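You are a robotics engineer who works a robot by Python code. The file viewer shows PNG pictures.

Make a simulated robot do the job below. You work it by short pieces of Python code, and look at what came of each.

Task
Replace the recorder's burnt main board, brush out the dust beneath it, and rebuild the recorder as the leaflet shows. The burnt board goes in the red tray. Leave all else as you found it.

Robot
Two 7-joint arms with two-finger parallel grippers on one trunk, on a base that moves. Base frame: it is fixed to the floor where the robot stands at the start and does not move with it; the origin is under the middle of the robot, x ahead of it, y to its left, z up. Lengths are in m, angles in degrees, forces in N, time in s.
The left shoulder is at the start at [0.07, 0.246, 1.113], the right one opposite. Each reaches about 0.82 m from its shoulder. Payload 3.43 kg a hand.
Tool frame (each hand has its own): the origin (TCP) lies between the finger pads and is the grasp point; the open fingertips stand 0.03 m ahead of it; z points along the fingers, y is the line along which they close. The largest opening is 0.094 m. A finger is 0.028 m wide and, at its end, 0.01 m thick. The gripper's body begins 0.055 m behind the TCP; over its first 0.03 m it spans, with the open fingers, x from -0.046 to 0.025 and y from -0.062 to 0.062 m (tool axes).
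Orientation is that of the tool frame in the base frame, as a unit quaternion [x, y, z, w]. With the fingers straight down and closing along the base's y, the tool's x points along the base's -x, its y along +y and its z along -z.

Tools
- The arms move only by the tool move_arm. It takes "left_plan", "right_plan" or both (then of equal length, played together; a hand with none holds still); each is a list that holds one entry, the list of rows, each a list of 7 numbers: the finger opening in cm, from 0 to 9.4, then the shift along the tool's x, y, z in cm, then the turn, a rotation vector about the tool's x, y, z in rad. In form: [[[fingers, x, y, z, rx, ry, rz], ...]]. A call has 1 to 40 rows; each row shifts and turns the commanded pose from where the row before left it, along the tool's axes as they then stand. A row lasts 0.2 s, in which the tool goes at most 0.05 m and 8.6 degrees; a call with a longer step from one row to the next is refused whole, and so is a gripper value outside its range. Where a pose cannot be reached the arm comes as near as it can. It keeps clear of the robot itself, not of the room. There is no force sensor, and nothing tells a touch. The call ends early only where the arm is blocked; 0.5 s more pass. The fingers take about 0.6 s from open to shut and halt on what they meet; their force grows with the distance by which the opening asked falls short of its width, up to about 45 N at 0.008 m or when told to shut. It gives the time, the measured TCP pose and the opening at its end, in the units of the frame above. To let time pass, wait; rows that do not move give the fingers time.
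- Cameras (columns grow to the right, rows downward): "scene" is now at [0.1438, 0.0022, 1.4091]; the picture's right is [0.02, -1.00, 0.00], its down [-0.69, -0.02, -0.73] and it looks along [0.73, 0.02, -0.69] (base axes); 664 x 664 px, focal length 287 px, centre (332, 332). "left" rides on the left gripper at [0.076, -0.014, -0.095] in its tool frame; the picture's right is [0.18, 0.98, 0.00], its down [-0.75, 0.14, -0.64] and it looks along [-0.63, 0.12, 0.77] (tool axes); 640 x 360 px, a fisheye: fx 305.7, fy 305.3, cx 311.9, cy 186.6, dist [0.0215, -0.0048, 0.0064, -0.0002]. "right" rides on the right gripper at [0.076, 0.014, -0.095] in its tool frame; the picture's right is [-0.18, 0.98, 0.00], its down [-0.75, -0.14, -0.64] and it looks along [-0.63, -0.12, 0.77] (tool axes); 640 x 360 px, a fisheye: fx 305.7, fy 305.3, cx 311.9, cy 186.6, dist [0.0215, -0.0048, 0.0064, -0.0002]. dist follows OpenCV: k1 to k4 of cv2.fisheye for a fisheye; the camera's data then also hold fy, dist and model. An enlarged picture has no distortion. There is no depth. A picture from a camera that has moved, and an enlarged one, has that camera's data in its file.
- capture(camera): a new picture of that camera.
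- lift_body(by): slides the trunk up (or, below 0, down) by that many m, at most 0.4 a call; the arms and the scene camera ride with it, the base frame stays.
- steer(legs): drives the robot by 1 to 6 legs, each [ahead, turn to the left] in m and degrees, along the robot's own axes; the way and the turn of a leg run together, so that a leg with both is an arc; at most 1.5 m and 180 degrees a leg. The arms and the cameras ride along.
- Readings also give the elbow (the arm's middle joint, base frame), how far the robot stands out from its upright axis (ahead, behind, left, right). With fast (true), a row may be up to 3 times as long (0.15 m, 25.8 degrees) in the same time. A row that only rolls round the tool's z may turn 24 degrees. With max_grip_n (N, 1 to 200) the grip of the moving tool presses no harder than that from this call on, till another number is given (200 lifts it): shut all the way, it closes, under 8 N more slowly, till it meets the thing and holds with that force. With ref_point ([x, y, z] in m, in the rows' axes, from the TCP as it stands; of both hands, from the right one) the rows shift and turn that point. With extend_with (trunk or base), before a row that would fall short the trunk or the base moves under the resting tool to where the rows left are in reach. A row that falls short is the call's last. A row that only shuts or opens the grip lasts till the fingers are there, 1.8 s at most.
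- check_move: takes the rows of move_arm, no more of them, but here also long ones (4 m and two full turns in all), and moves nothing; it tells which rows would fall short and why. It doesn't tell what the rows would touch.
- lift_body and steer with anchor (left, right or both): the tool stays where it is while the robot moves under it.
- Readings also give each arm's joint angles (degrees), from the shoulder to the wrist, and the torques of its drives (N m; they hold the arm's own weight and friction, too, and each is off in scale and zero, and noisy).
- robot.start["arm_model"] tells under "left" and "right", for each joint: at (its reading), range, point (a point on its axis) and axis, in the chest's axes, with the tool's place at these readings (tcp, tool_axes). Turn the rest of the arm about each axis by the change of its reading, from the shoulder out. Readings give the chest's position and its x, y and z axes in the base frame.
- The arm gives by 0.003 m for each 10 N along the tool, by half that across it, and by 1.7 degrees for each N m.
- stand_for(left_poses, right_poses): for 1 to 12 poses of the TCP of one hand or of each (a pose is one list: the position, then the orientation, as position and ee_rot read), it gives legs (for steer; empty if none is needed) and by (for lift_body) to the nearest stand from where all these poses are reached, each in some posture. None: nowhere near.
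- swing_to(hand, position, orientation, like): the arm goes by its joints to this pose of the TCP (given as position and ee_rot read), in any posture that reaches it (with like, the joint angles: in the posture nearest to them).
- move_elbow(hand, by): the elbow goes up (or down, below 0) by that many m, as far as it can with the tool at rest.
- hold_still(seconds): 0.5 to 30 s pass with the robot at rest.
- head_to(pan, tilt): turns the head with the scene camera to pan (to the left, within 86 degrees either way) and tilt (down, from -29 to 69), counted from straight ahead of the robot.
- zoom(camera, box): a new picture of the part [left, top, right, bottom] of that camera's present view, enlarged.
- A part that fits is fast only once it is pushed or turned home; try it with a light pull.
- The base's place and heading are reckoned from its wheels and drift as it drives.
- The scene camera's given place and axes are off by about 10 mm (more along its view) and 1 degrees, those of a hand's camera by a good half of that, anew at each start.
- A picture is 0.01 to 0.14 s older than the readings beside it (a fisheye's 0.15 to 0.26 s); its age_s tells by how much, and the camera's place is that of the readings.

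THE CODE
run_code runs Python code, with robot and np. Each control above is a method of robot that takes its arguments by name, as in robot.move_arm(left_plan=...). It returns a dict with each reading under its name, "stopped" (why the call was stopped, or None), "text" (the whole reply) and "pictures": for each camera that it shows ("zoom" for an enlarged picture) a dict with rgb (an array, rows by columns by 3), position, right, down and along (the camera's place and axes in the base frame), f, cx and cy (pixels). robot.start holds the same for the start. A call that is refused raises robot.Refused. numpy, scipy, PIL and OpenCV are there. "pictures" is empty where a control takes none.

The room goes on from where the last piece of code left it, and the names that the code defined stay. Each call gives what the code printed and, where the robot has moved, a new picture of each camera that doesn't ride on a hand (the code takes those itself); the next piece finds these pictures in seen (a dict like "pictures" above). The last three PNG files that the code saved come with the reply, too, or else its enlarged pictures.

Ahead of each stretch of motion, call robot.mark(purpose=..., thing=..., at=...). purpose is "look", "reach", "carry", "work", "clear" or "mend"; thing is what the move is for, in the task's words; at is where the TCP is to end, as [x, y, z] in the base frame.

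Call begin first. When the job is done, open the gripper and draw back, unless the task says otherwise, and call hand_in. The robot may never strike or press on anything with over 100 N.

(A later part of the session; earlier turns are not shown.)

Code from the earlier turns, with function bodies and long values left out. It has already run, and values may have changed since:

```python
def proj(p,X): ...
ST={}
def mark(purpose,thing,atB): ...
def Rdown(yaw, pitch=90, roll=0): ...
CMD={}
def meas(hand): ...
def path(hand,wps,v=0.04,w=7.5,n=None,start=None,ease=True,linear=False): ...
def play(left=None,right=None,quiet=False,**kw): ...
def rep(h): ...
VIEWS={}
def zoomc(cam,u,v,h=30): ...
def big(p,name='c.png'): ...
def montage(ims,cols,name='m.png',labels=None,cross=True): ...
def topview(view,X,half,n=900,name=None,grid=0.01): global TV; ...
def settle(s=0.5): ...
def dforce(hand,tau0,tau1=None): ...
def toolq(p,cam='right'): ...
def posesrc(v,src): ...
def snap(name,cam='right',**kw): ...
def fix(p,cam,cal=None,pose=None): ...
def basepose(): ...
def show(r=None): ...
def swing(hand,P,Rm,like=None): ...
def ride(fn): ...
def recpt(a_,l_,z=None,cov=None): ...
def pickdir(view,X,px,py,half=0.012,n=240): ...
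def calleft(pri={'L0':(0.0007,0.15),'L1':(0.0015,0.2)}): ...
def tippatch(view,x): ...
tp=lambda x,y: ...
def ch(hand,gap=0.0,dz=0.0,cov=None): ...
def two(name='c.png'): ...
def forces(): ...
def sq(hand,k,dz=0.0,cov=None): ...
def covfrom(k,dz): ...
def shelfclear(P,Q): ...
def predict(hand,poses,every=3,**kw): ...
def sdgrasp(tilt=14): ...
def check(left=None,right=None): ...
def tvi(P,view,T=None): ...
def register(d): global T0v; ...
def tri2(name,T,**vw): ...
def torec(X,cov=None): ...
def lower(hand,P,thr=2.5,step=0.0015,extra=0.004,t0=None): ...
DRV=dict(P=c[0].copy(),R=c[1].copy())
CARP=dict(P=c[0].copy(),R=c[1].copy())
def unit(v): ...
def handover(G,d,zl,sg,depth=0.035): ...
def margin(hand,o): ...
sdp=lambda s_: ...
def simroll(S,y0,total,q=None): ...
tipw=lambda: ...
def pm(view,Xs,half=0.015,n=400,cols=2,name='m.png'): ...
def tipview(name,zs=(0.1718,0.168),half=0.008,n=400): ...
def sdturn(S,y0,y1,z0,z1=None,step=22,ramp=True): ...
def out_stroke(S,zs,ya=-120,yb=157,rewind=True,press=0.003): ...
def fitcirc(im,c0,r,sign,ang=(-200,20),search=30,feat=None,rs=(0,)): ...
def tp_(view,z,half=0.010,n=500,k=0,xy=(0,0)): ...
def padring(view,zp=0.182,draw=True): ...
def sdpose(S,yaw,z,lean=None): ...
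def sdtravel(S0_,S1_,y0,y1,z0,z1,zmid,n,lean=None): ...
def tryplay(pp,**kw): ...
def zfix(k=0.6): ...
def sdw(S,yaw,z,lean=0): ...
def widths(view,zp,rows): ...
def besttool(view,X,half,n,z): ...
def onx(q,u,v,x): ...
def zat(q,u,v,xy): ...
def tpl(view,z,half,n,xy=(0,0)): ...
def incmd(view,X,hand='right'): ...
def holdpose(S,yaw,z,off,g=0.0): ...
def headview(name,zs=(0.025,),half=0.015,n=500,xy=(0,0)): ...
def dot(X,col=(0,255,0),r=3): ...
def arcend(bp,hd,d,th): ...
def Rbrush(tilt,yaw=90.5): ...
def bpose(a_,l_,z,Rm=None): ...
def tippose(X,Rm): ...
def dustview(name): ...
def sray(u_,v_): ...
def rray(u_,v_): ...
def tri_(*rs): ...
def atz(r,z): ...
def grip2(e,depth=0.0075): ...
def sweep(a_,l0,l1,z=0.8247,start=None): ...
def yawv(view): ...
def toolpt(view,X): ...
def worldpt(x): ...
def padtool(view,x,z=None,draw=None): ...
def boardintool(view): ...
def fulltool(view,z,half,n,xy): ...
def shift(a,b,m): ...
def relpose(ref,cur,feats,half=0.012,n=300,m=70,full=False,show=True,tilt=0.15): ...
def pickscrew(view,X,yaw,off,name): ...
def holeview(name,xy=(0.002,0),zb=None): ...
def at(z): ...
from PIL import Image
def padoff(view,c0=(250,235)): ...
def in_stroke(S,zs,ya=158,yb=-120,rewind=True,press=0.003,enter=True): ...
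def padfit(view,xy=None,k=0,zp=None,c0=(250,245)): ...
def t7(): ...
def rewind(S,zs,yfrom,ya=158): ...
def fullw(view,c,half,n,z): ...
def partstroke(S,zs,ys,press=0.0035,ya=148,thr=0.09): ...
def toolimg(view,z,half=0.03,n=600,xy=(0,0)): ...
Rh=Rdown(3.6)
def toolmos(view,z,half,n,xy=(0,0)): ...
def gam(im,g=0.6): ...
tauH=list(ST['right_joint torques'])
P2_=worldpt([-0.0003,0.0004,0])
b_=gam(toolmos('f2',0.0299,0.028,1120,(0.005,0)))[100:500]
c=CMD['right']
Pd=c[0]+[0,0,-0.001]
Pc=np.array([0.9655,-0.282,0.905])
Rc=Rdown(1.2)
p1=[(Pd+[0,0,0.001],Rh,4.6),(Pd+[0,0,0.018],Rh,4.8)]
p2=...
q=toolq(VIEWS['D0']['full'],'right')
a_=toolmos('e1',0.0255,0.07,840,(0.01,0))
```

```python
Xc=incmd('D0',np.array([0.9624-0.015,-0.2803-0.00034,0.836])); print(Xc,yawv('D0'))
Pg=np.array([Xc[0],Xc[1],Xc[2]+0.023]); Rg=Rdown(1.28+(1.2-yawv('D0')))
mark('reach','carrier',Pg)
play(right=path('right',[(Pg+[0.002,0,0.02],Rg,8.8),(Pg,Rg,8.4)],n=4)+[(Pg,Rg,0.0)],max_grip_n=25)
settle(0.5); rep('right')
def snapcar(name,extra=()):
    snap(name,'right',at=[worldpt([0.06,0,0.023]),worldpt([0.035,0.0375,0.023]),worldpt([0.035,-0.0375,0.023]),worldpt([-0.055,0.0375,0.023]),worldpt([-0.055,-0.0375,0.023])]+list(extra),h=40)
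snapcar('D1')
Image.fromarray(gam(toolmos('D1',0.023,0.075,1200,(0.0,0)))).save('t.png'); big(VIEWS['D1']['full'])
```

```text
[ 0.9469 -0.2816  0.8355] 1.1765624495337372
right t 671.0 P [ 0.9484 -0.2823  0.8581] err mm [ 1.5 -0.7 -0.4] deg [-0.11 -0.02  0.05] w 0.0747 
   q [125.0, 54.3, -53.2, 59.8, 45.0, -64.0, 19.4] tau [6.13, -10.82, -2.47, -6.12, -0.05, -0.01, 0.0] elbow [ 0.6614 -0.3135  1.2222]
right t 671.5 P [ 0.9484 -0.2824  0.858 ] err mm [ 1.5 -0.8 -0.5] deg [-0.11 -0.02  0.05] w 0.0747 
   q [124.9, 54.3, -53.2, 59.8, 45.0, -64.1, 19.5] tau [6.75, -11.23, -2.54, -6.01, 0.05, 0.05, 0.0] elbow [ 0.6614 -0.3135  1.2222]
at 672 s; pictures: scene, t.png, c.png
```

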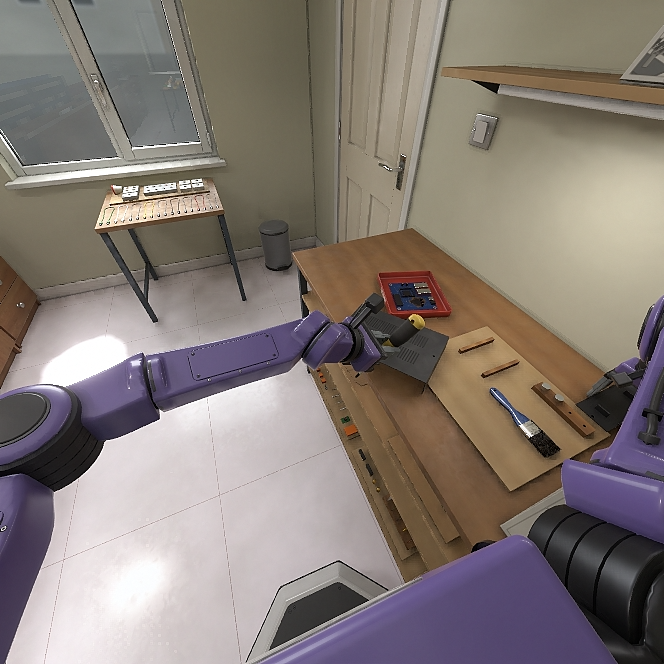

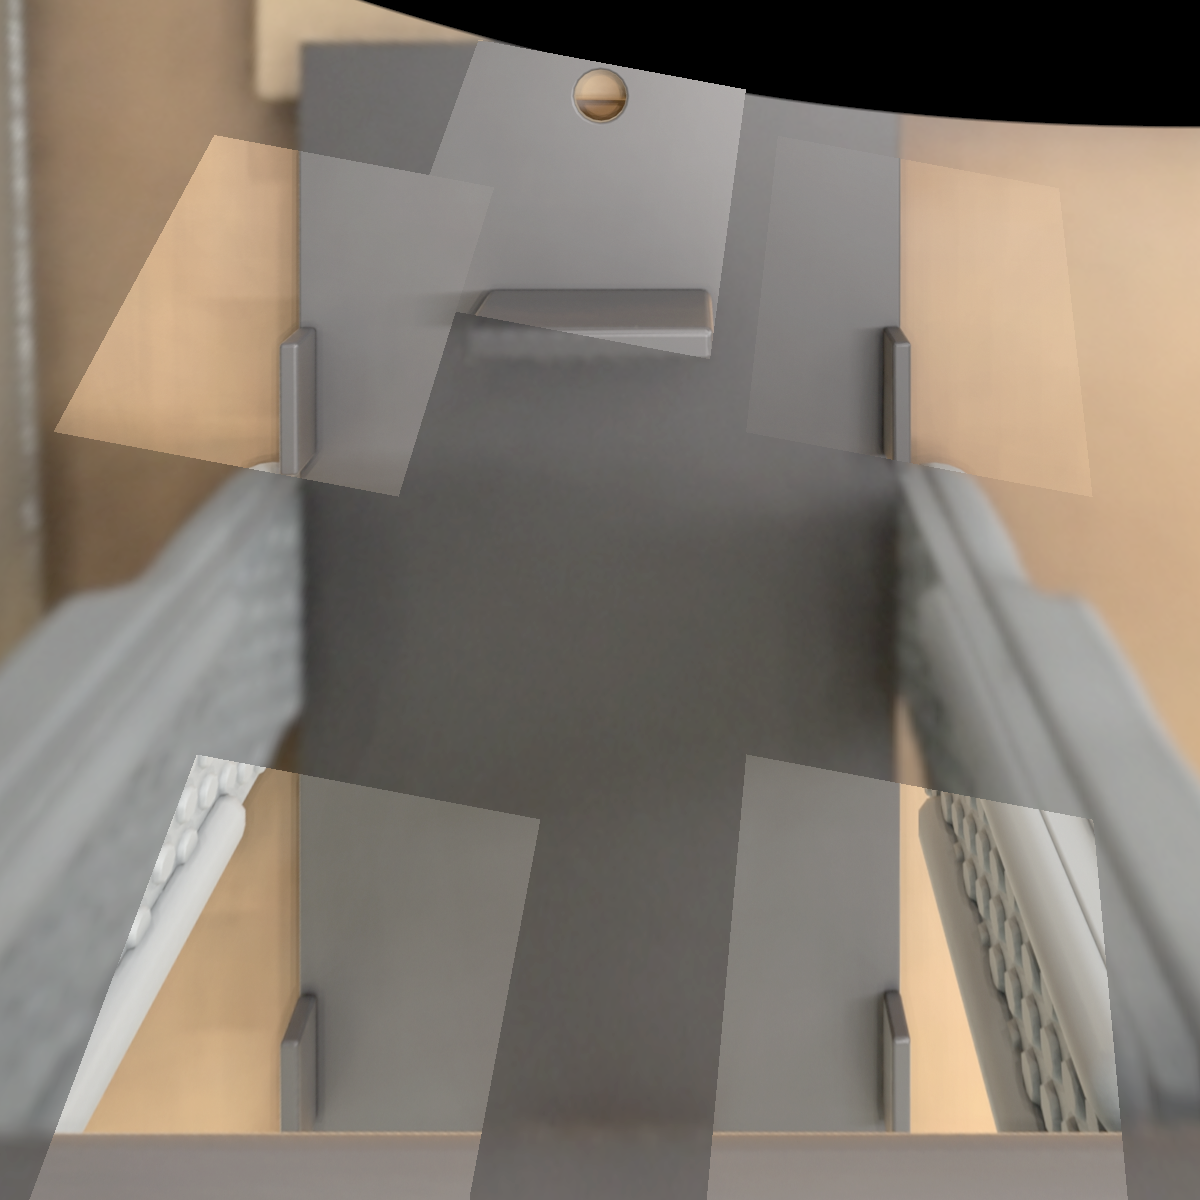

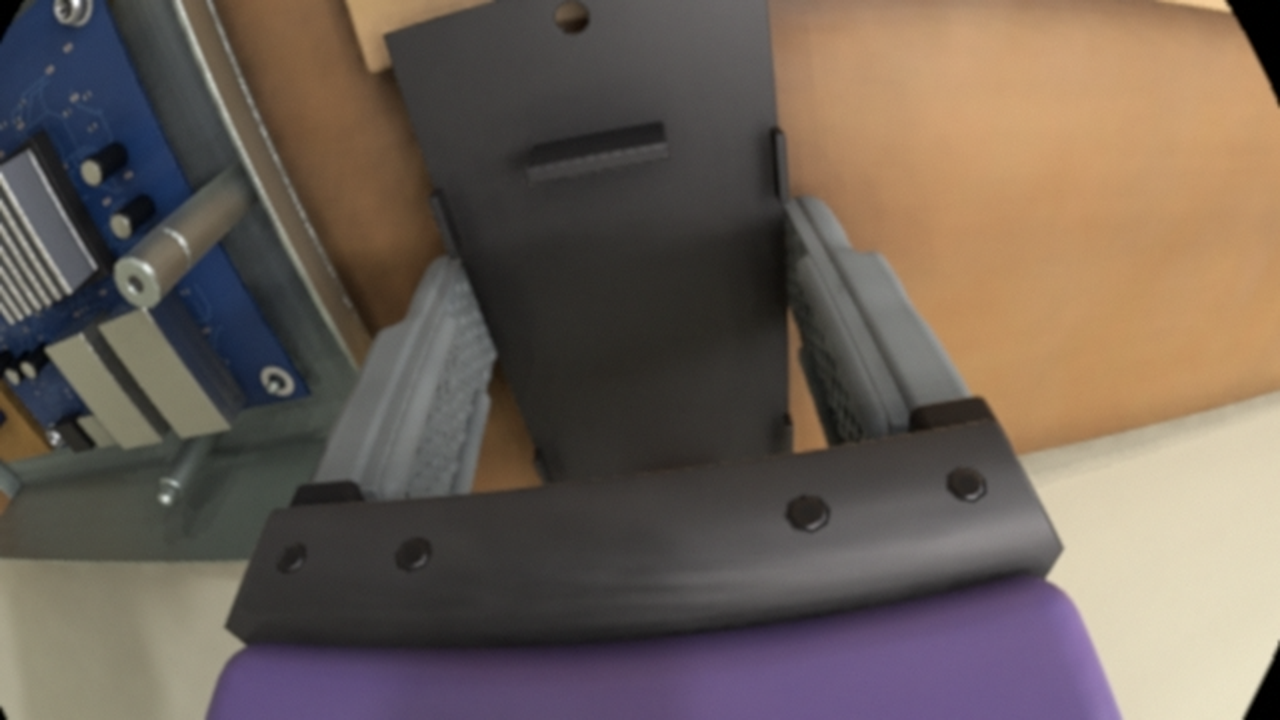

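```python
Ph=np.array([0.8922,-0.4487,0.909]); Rh=Rdown(3.6)
wps=[(Pg+[-0.001,0,0.022],Rg,0.0),((0.935,-0.305,0.917),Rdown(1.8),0.0),((0.905,-0.40,0.922),Rdown(3.2),0.0),(Ph+[0.0005,0.004,0.007],Rh,0.0),(Ph,Rh,0.0)]
pp=path('right',wps,v=0.022)
for p in pp: print(np.round(p[0],3),end=' ')
mark('carry','carrier',Ph-[0,0,0.027])
play(right=pp)
snap('D2','right')
VIEWS['D2']['tiles'].append(zoomc('right',286,20,20)); VIEWS['D2']['tiles'][-1]['_pose']=VIEWS['D2']['tiles'][0]['_pose']
Image.fromarray(gam(toolmos('D2',0.023,0.075,1200,(0.0,0)))).save('t.png'); big(VIEWS['D2']['full'])
montage([gam(tp_('D2',0.023,0.006,480,k=-1,xy=(0.0629,0))),gam(tp_('D2',0.909-0.862,0.006,480,k=-1,xy=(0.0629,0)))],2,'m.png')
```

```text
[ 0.947 -0.282  0.869] [ 0.945 -0.283  0.889] [ 0.94  -0.294  0.909] [ 0.934 -0.307  0.917] [ 0.928 -0.324  0.919] [ 0.922 -0.343  0.921] [ 0.916 -0.364  0.921] [ 0.91  -0.385  0.922] [ 0.904 -0.404  0.922] [ 0.897 -0.426  0.92 ] [ 0.893 -0.443  0.917] [ 0.892 -0.449  0.909] right t 674.4 P [ 0.8922 -0.4479  0.9089] err mm [-0.   0.8 -0.1] deg [0.11 0.02 0.25] w 0.0747 
   q [152.6, 46.9, -85.6, 89.2, 48.3, -55.7, -11.2] tau [1.6, -15.41, -3.4, -5.51, -0.01, 0.15, 0.07] elbow [ 0.6437 -0.3604  1.3071]
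at 674 s; pictures: scene, t.png, c.png, m.png
```

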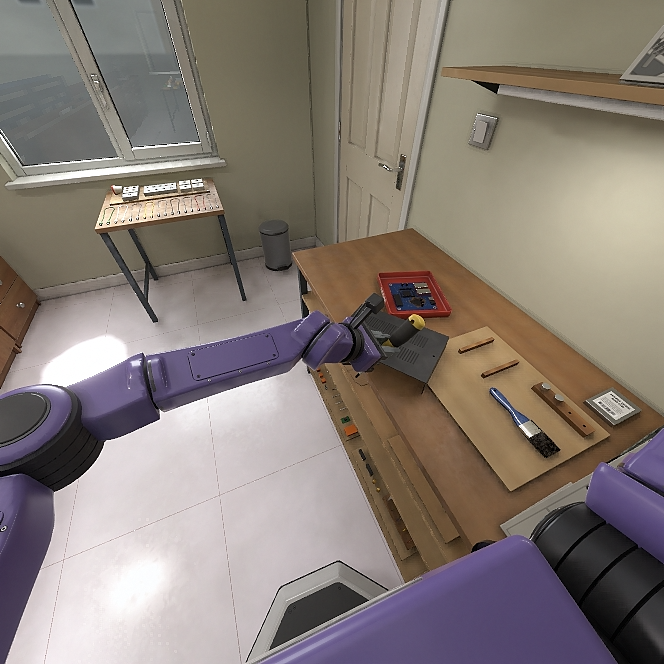

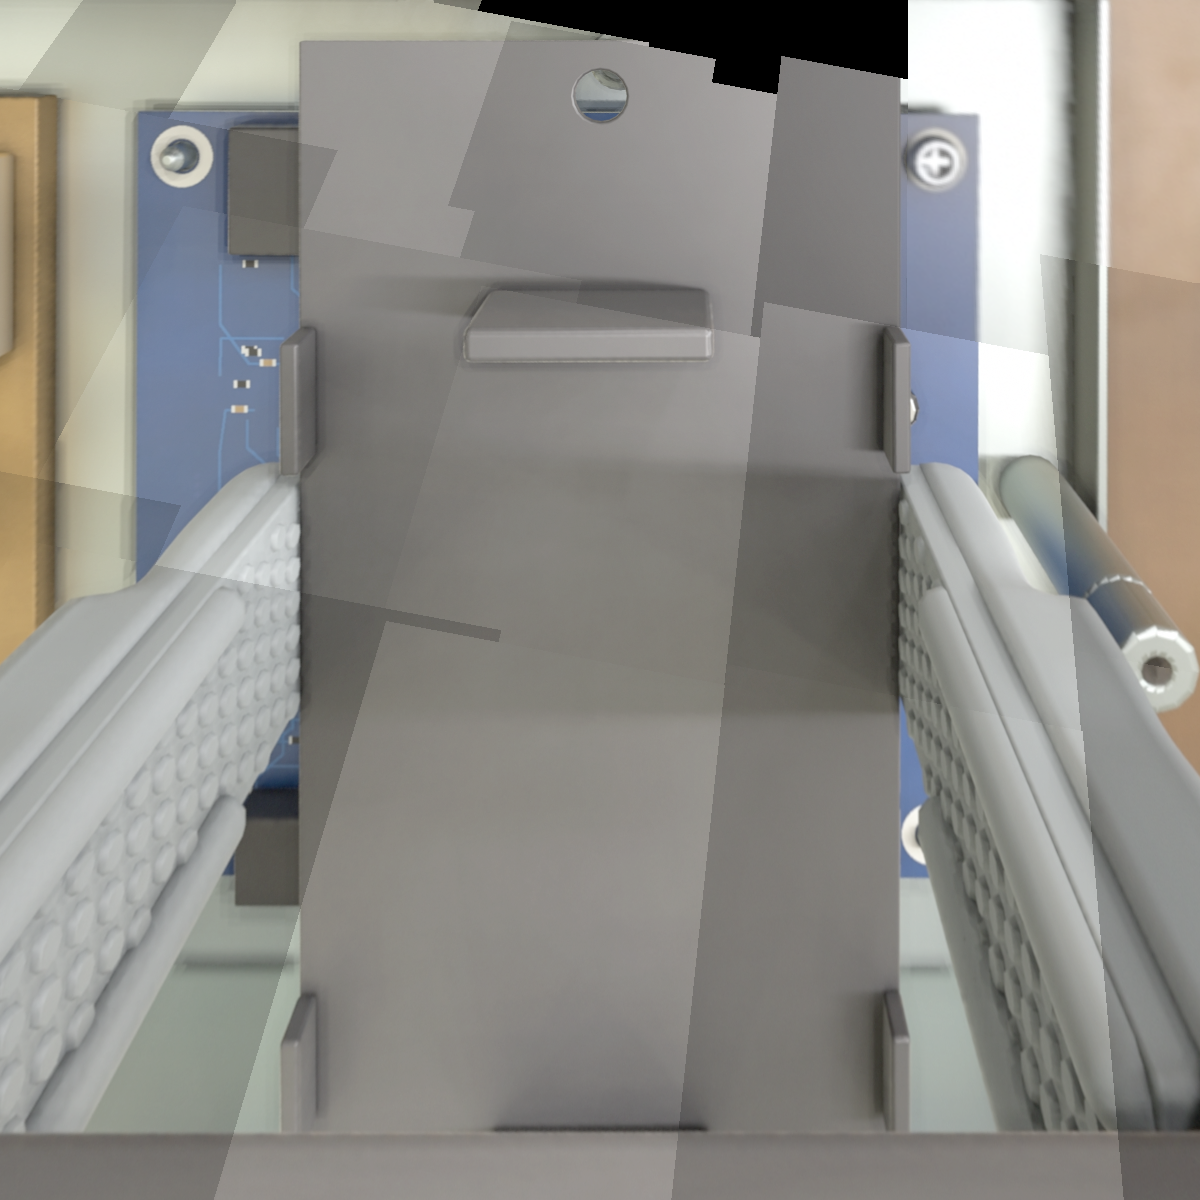

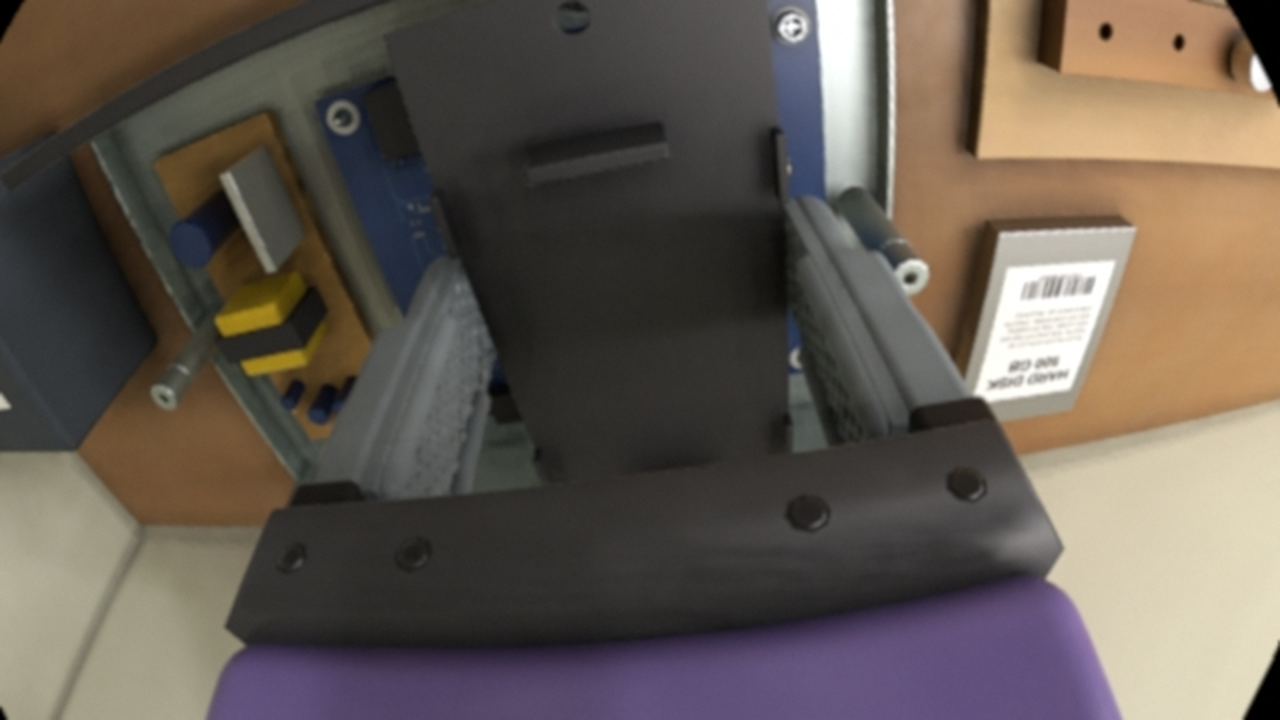

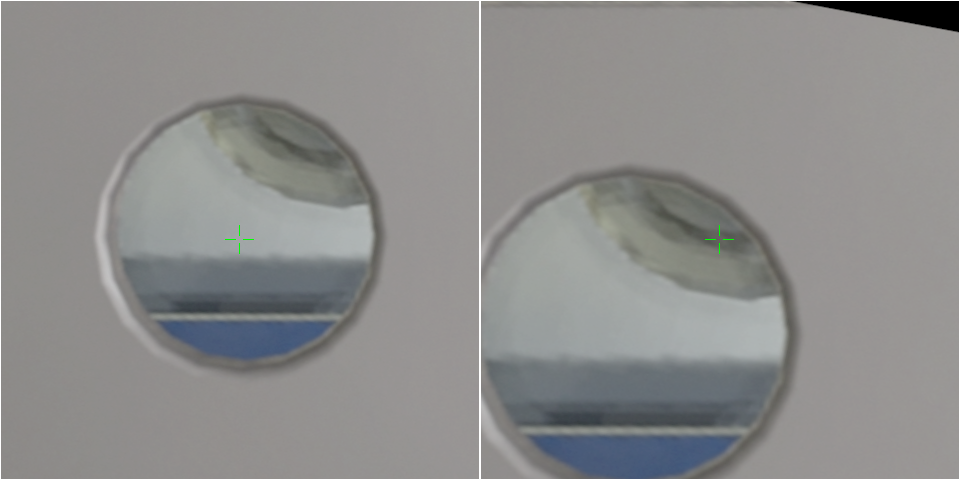

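```python
P1_=worldpt([0.0028,0.0003,0])
pp=[(P1_+[0,0,-0.001],Rh,0.0),(P1_+[0,0,-0.005],Rh,0.0),(P1_+[0,0,-0.010],Rh,0.0),(P1_+[0,0,-0.014],Rh,0.0)]
tau0=list(ST['right_joint torques'])
play(right=pp); print(np.round(dforce('right',tau0),1))
def holelook(name):
    snap(name,'right',at=[worldpt([0.0629,0,0.023])],h=20)
    zt=meas('right')[0][2]-0.856
    return [gam(tp_(name,0.023,0.006,480,k=0,xy=(0.0629,0))),gam(tp_(name,zt,0.006,480,k=0,xy=(0.0629,0)))]
montage(holelook('D3'),2,'m.png')
```

```text
right t 675.5 P [ 0.8893 -0.4484  0.8937] err mm [-0.1  0.2 -1.3] deg [0.11 0.02 0.37] w 0.0747 
   q [152.2, 48.3, -84.5, 89.5, 48.0, -53.4, -12.2] tau [2.27, -15.9, -3.31, -4.77, 0.05, 0.11, -0.08] elbow [ 0.6463 -0.3619  1.301 ]
[-0.9  0.7  0.7]
at 676 s; pictures: scene, m.png
```

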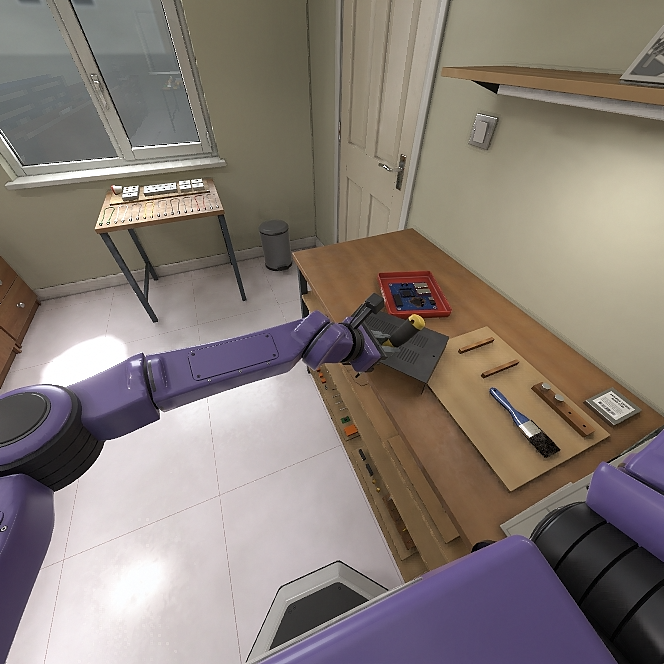

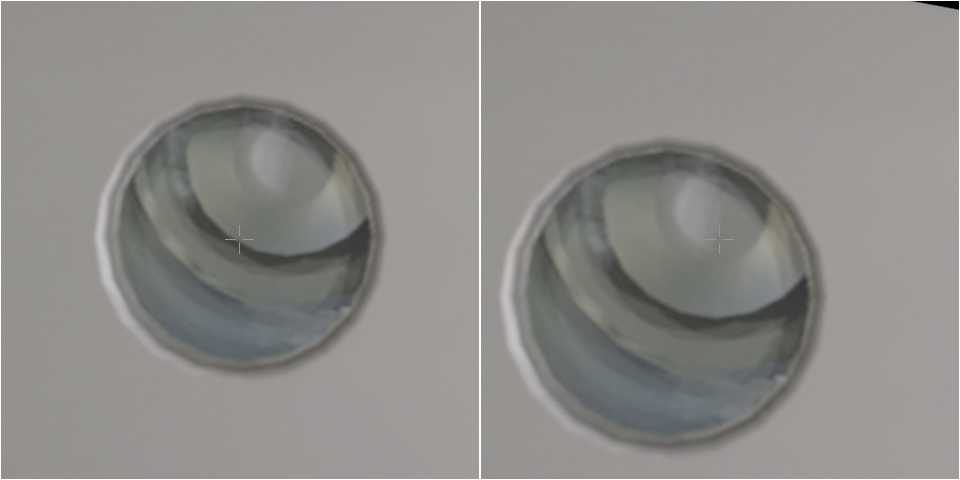

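```python
P2_=worldpt([0.0012,0.00045,0])
play(right=[(P2_+[0,0,-0.001],Rh,0.0),(P2_+[0,0,-0.004],Rh,0.0)],quiet=True)
tau0=list(ST['right_joint torques'])
P3_=P2_.copy(); P3_[2]=0.8835
f=lower('right',P3_,thr=3.0,step=0.0015,extra=0.0046,t0=tau0)
ims=holelook('D4'); montage(ims,2,'m.png')
snap('D5','right')
Image.fromarray(gam(toolmos('D5',0.023,0.075,1200,(0.0,0)))).save('t.png'); big(VIEWS['D5']['full'])
```

```text
z cmd 0.8835 read 0.8842 F [-0.3  1.3 -0.1]
z cmd 0.882 read 0.8837 F [-0.1  1.4 -2.7]
z cmd 0.8805 read 0.8807 F [ 2.7  0.4 -4. ]
at 679 s; pictures: scene, m.png, t.png, c.png
```

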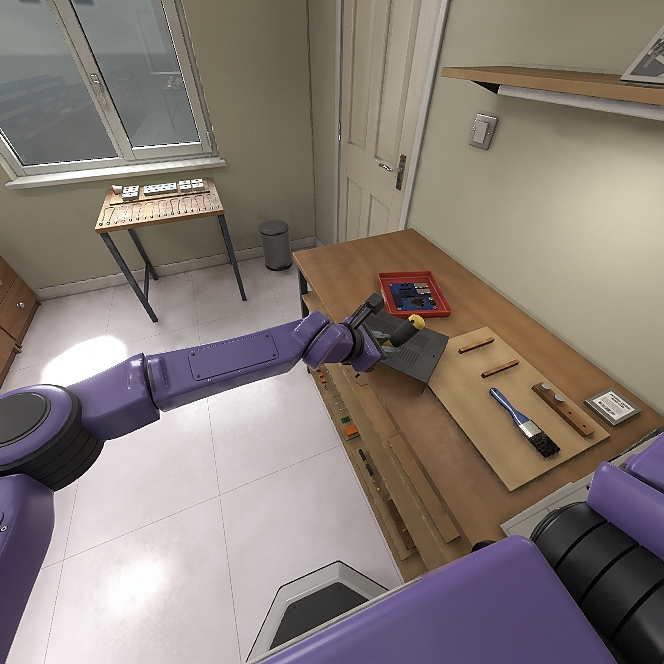

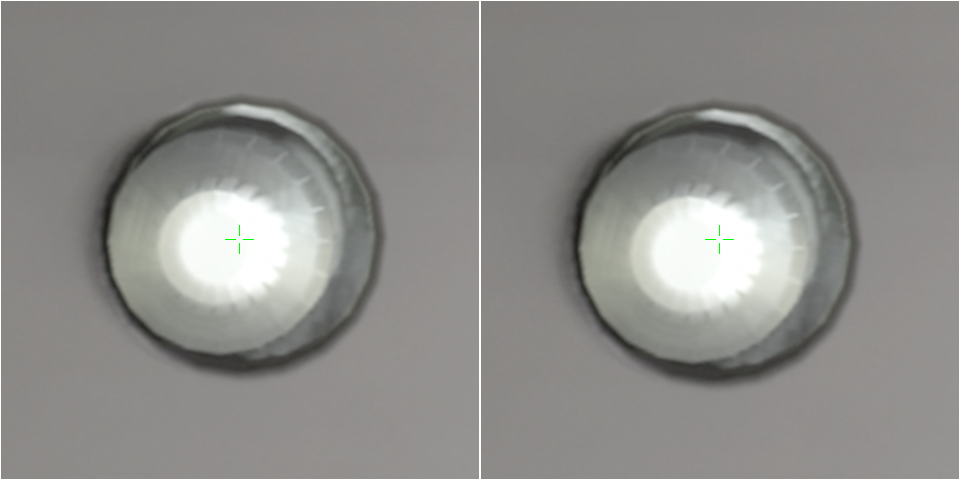

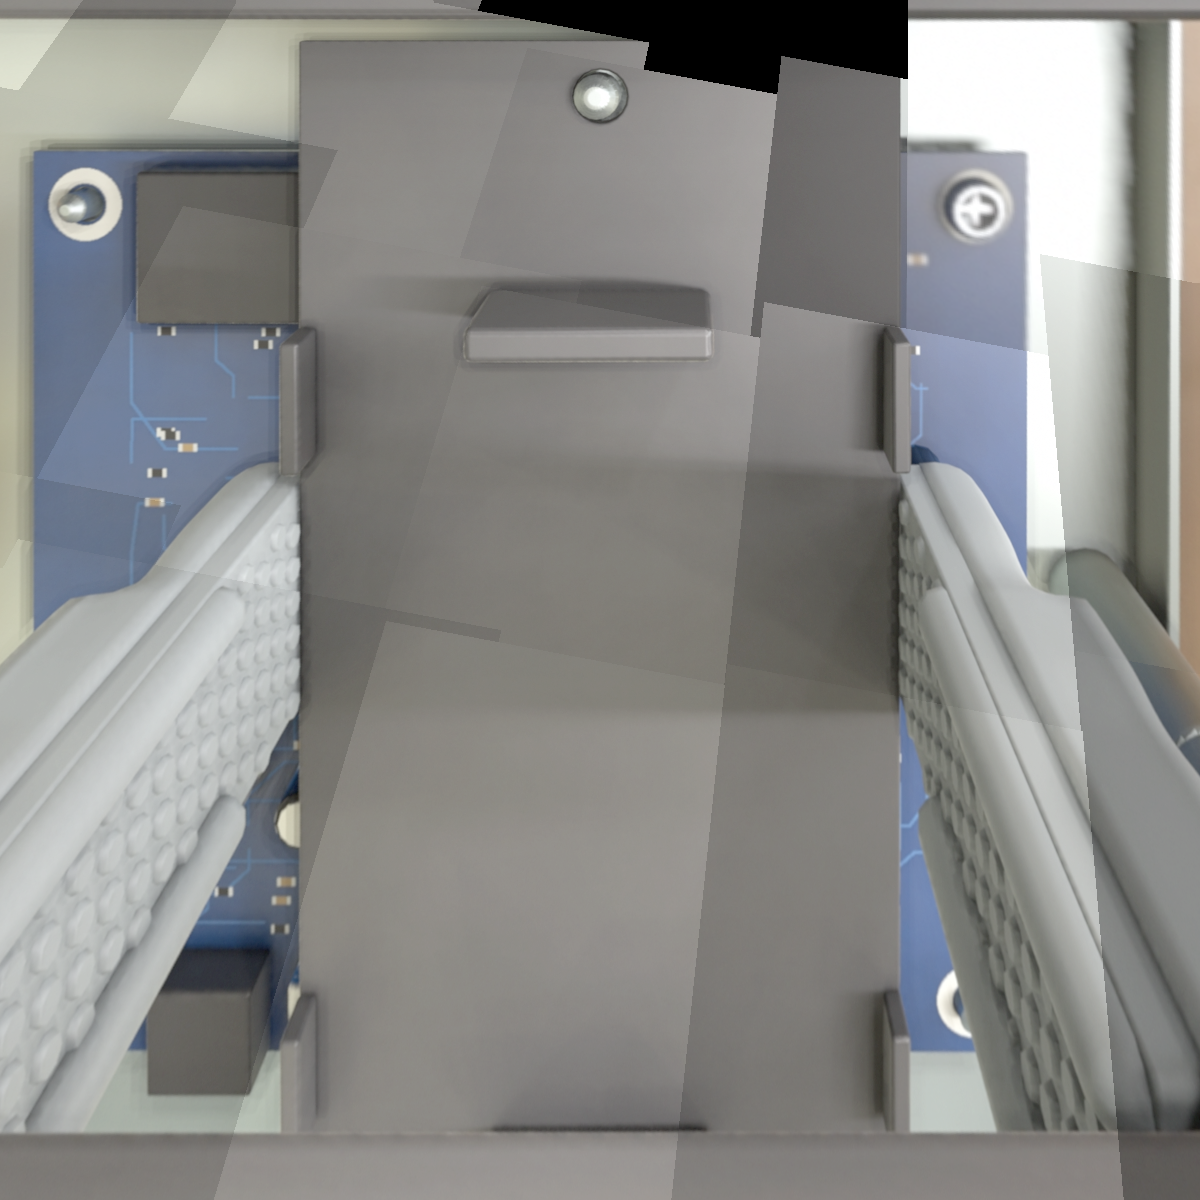

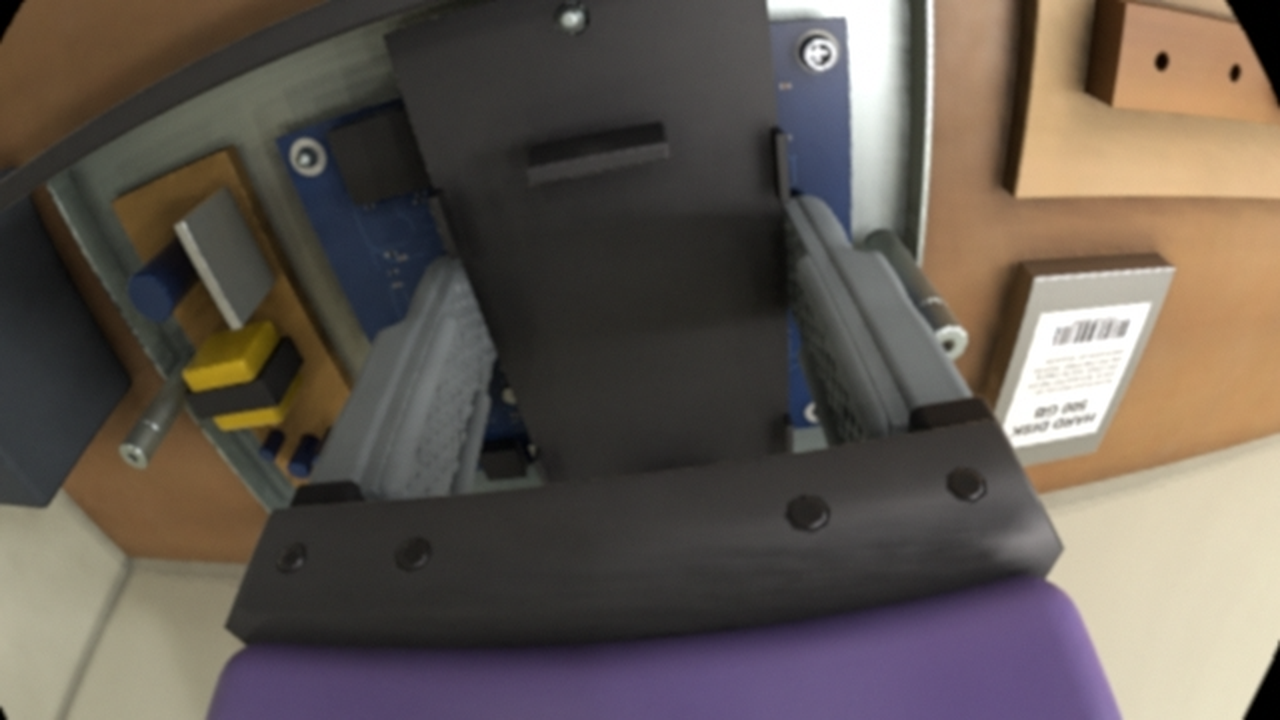

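```python
c=CMD['right']; Pd=np.array(c[0]); CARSEAT=(Pd.copy(),Rh.copy())
p1=[(Pd+[0,0,0.001],Rh,8.3),(Pd+[0.001,0,0.018],Rh,8.4),(Pd+[0.012,0.001,0.042],Rh,8.6),(Pd+[0.02,0.004,0.052],Rh,8.6)]
mark('clear','carrier',p1[-1][0]); play(right=p1,quiet=True)
snap('D6','right')
a_=topview('D6',(0.906,-0.448,0.859),0.095,1140,name='t.png')
Pc=np.array([0.9645,-0.2825,0.897]); Rc=Rdown(1.2)
p2=path('right',[((0.928,-0.385,0.935),Rdown(2.6),8.6),((0.959,-0.298,0.92),Rdown(1.4),8.6),(Pc,Rc,8.6)],v=0.03)
mark('reach','drive',DRV['P']); play(right=p2)
snap('E0','right')
a_=topview('E0',(0.965,-0.282,0.8335),0.065,1040,name='t2.png')
```

```text
right t 682.4 P [ 0.9655 -0.2819  0.8969] err mm [ 1.   0.6 -0.1] deg [-0.24  0.08  0.06] w 0.0857 
   q [128.3, 54.8, -56.6, 55.0, 45.6, -71.0, 23.1] tau [6.94, -12.11, -2.42, -5.98, 0.04, 0.09, -0.08] elbow [ 0.6622 -0.32    1.2291]
at 682 s; pictures: scene, t.png, t2.png
```

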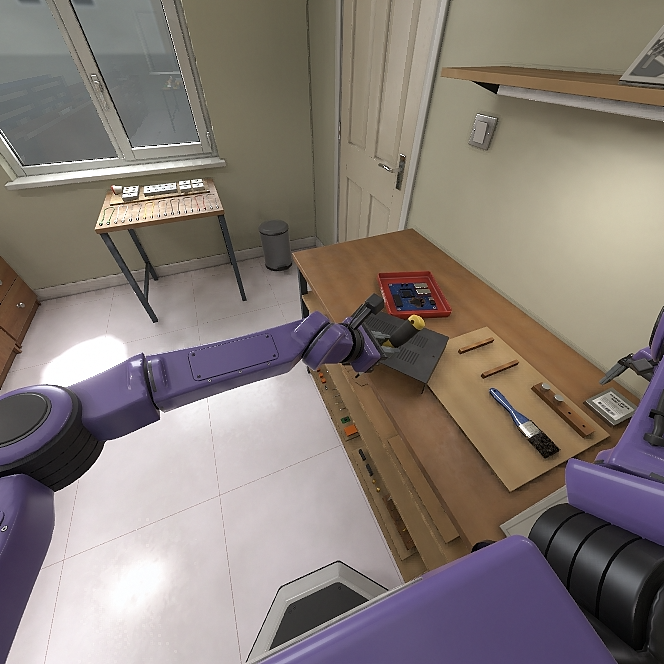

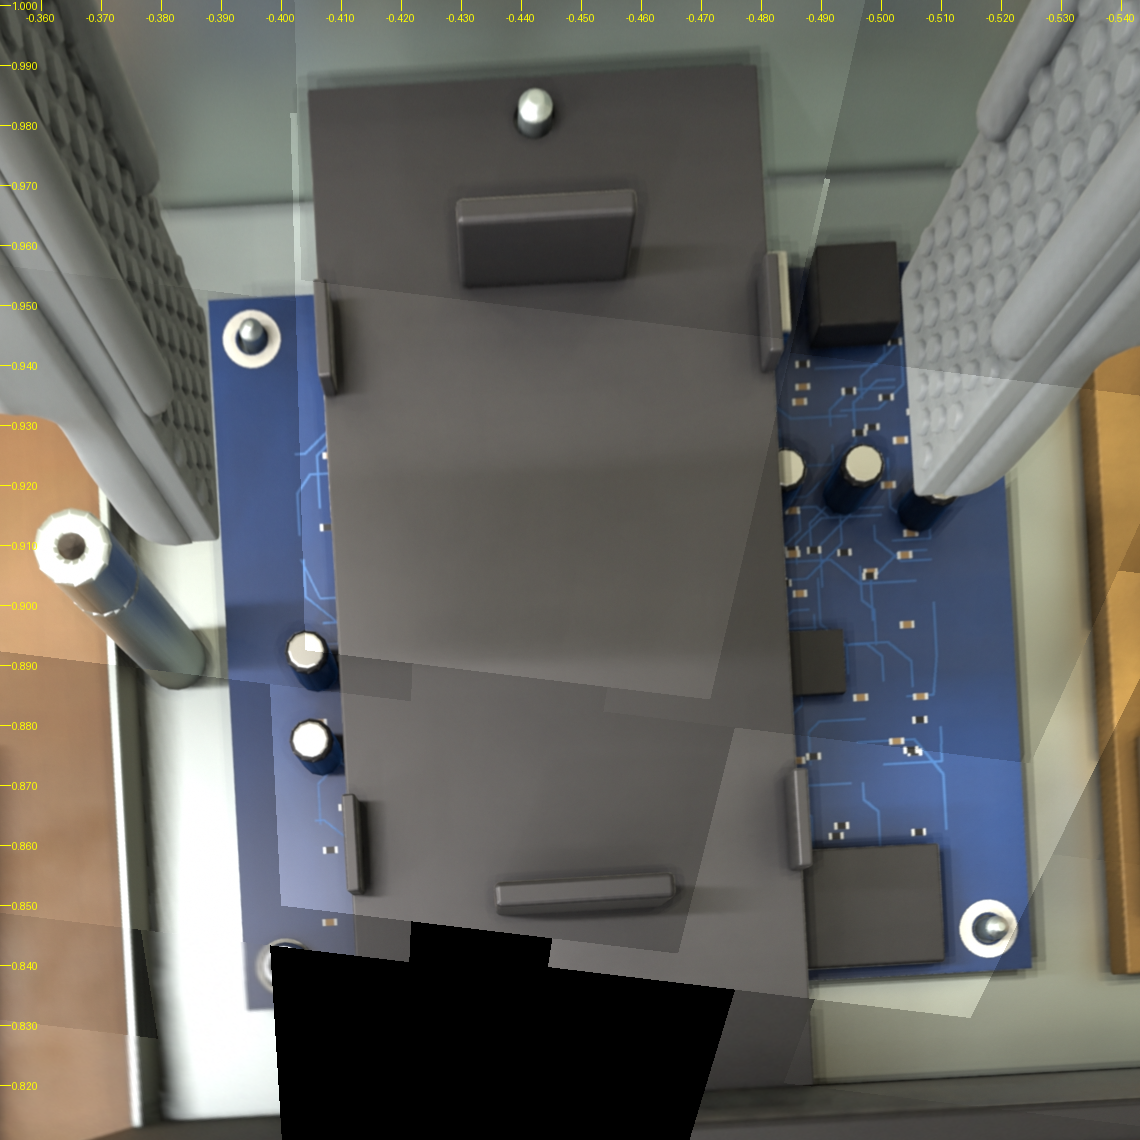

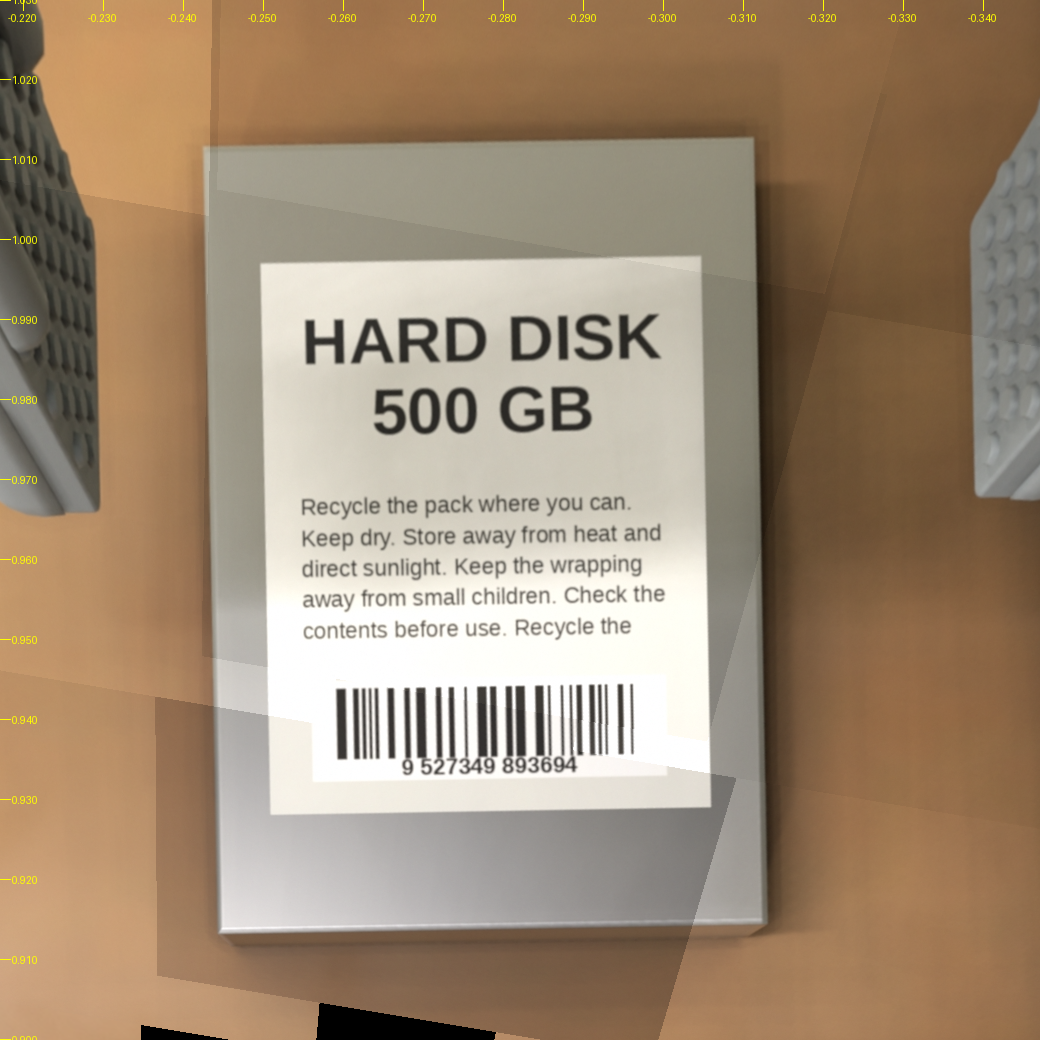

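```python
Xd=incmd('E0',np.array([0.9642,-0.2779,0.8312])); print(Xd,yawv('E0'))
Pg=np.array([Xd[0],Xd[1],Xd[2]+0.0232]); Rg=Rdown(1.03+(1.2-yawv('E0')))
mark('reach','drive',Pg)
play(right=path('right',[(Pg+[0,0,0.018],Rg,8.3),(Pg,Rg,7.9)],n=4)+[(Pg,Rg,0.0)],max_grip_n=28)
settle(0.5); rep('right')
snap('E1','right')
Image.fromarray(gam(toolmos('E1',0.023,0.065,1040,(0.0,0)),0.9)).save('t.png')
Image.fromarray(gam(toolmos('d3',0.020,0.065,1040,(0.0,0)),0.8)).save('t2.png')
```

```text
[ 0.9642 -0.2792  0.8314] 1.1042938924820571
right t 684.5 P [ 0.9639 -0.2779  0.8537] err mm [-0.3  1.3 -0.9] deg [-0.13  0.09 -0.02] w 0.0696 
   q [120.2, 58.6, -48.2, 51.3, 43.8, -67.7, 23.2] tau [6.07, -9.78, -1.96, -6.56, 0.0, 0.2, 0.04] elbow [ 0.6726 -0.3221  1.2018]
right t 685.0 P [ 0.9639 -0.2779  0.8537] err mm [-0.3  1.3 -0.9] deg [-0.11 -0.02 -0.02] w 0.0695 
   q [120.2, 58.6, -48.2, 51.3, 43.8, -67.7, 23.2] tau [6.67, -10.37, -1.96, -6.42, 0.02, 0.18, 0.01] elbow [ 0.6726 -0.3221  1.2018]
at 685 s; pictures: scene, t.png, t2.png
```

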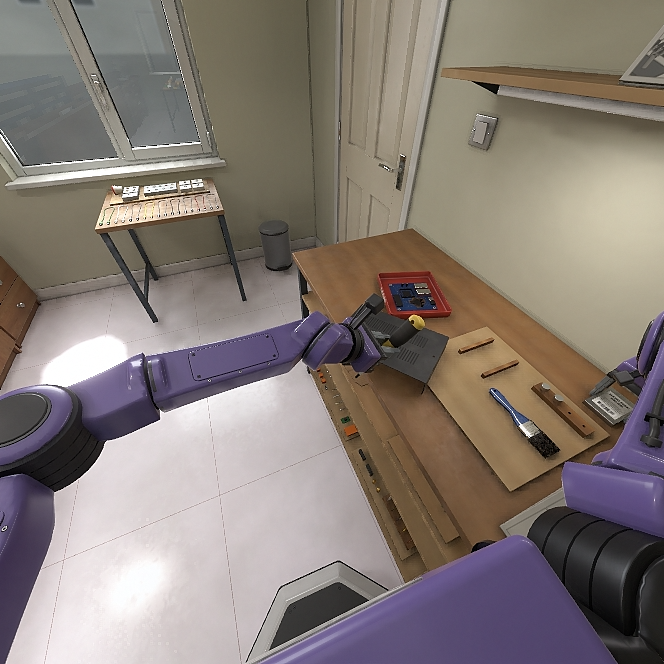

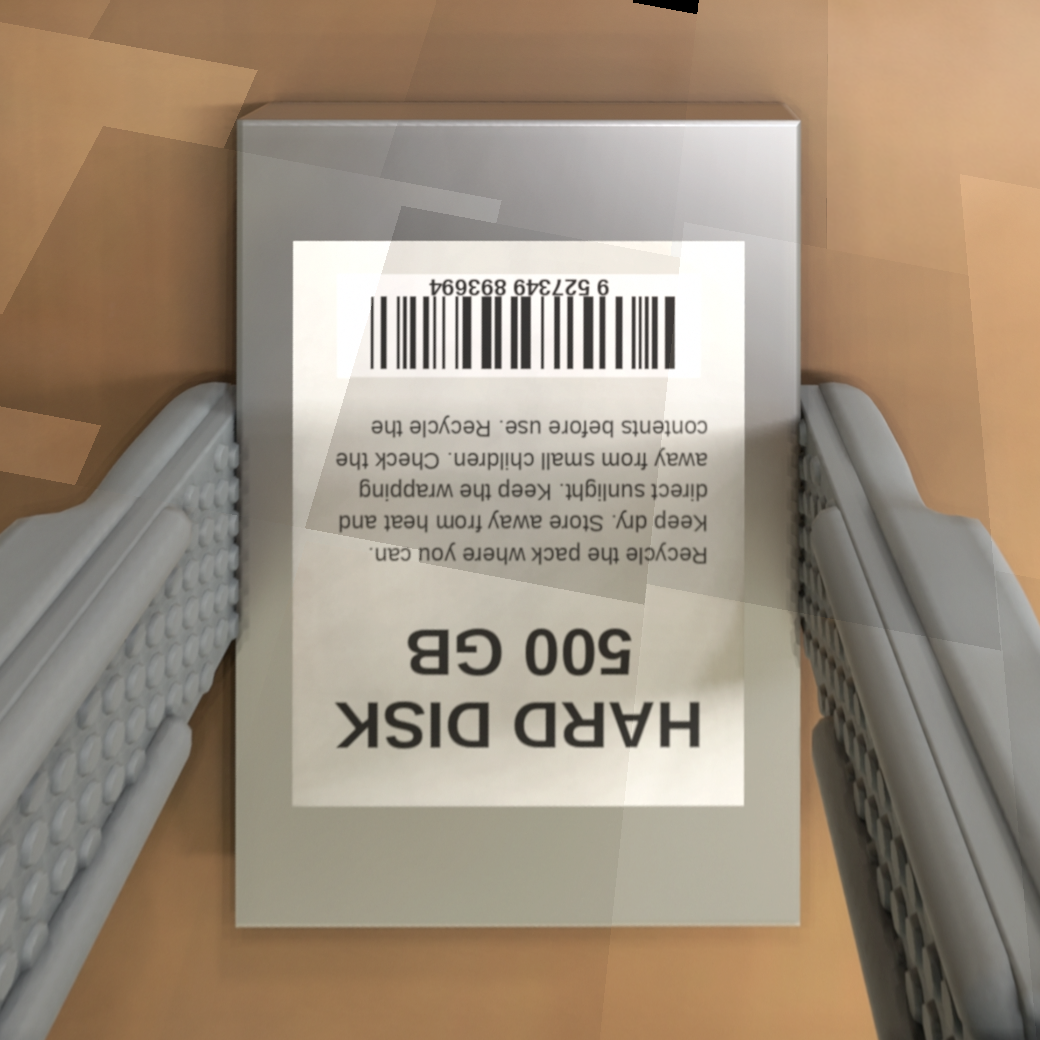

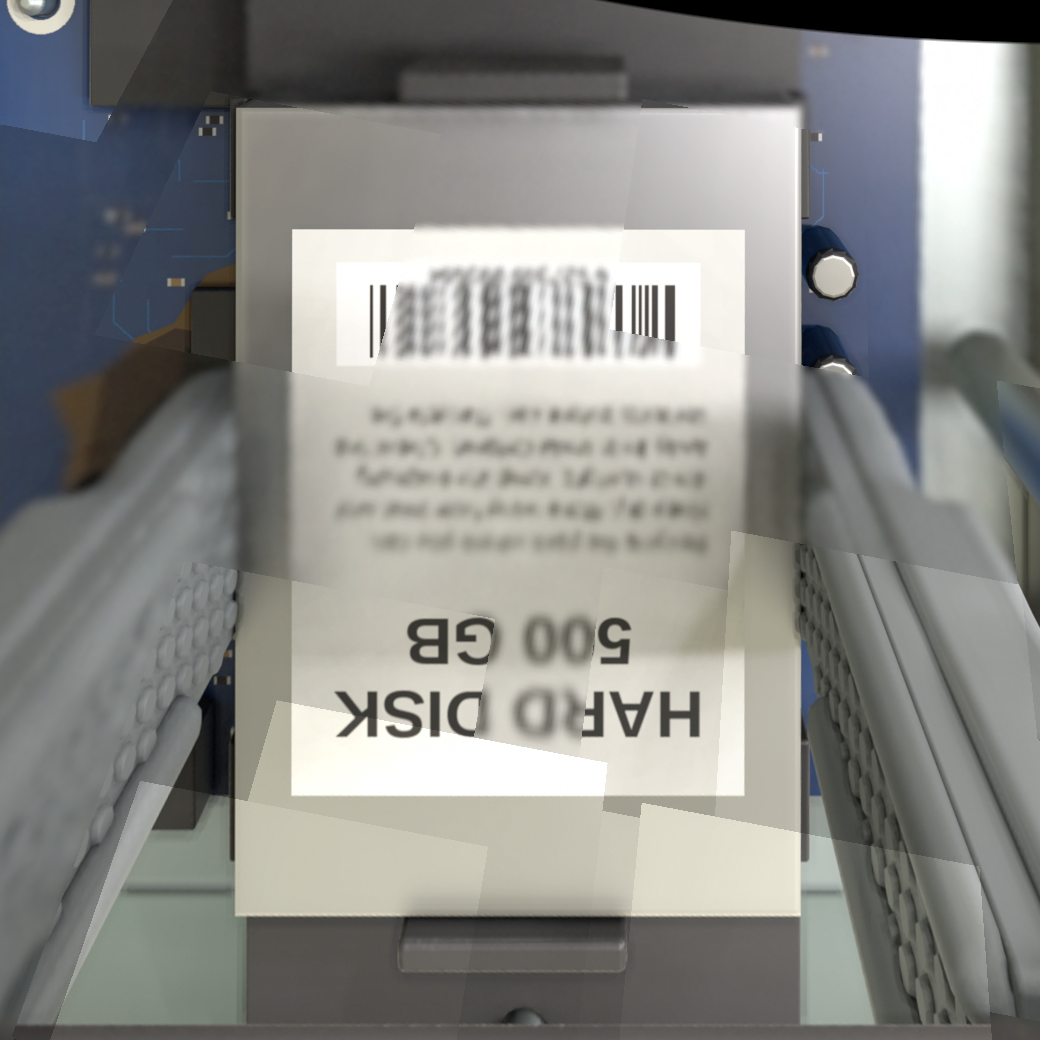

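```python
Rh=Rdown(3.6); Ph=CARSEAT[0]+Rh@np.array([-0.0151,0,0]); Ph[2]=0.9055; print(Ph)
wps=[(Pg+[-0.001,0,0.024],Rg,0.0),((0.948,-0.30,0.917),Rdown(1.8),0.0),((0.917,-0.40,0.924),Rdown(3.2),0.0),(Ph+[0.0005,0.004,0.009],Rh,0.0),(Ph,Rh,0.0)]
pp=path('right',wps,v=0.022)
mark('carry','drive',Ph-[0,0,0.014])
play(right=pp)
snap('E2','right')
zt=meas('right')[0][2]-0.8695; print(zt)
Image.fromarray(gam(toolmos('E2',zt,0.07,1120,(0.0,0)),0.7)).save('t.png')
Image.fromarray(gam(toolmos('d4',0.8912-0.8695,0.07,1120,(0.0,0)),0.7)).save('t2.png')
```

```text
[ 0.9032 -0.4473  0.9055]
right t 687.9 P [ 0.904  -0.4468  0.9039] err mm [ 0.8  0.5 -1.6] deg [ 0.15 -0.2   0.01] w 0.0695 
   q [152.2, 48.8, -84.9, 86.0, 47.8, -56.4, -10.0] tau [1.54, -15.63, -3.15, -4.99, -0.14, -0.2, -0.02] elbow [ 0.6488 -0.3648  1.2975]
0.034399999999999986
at 688 s; pictures: scene, t.png, t2.png
```

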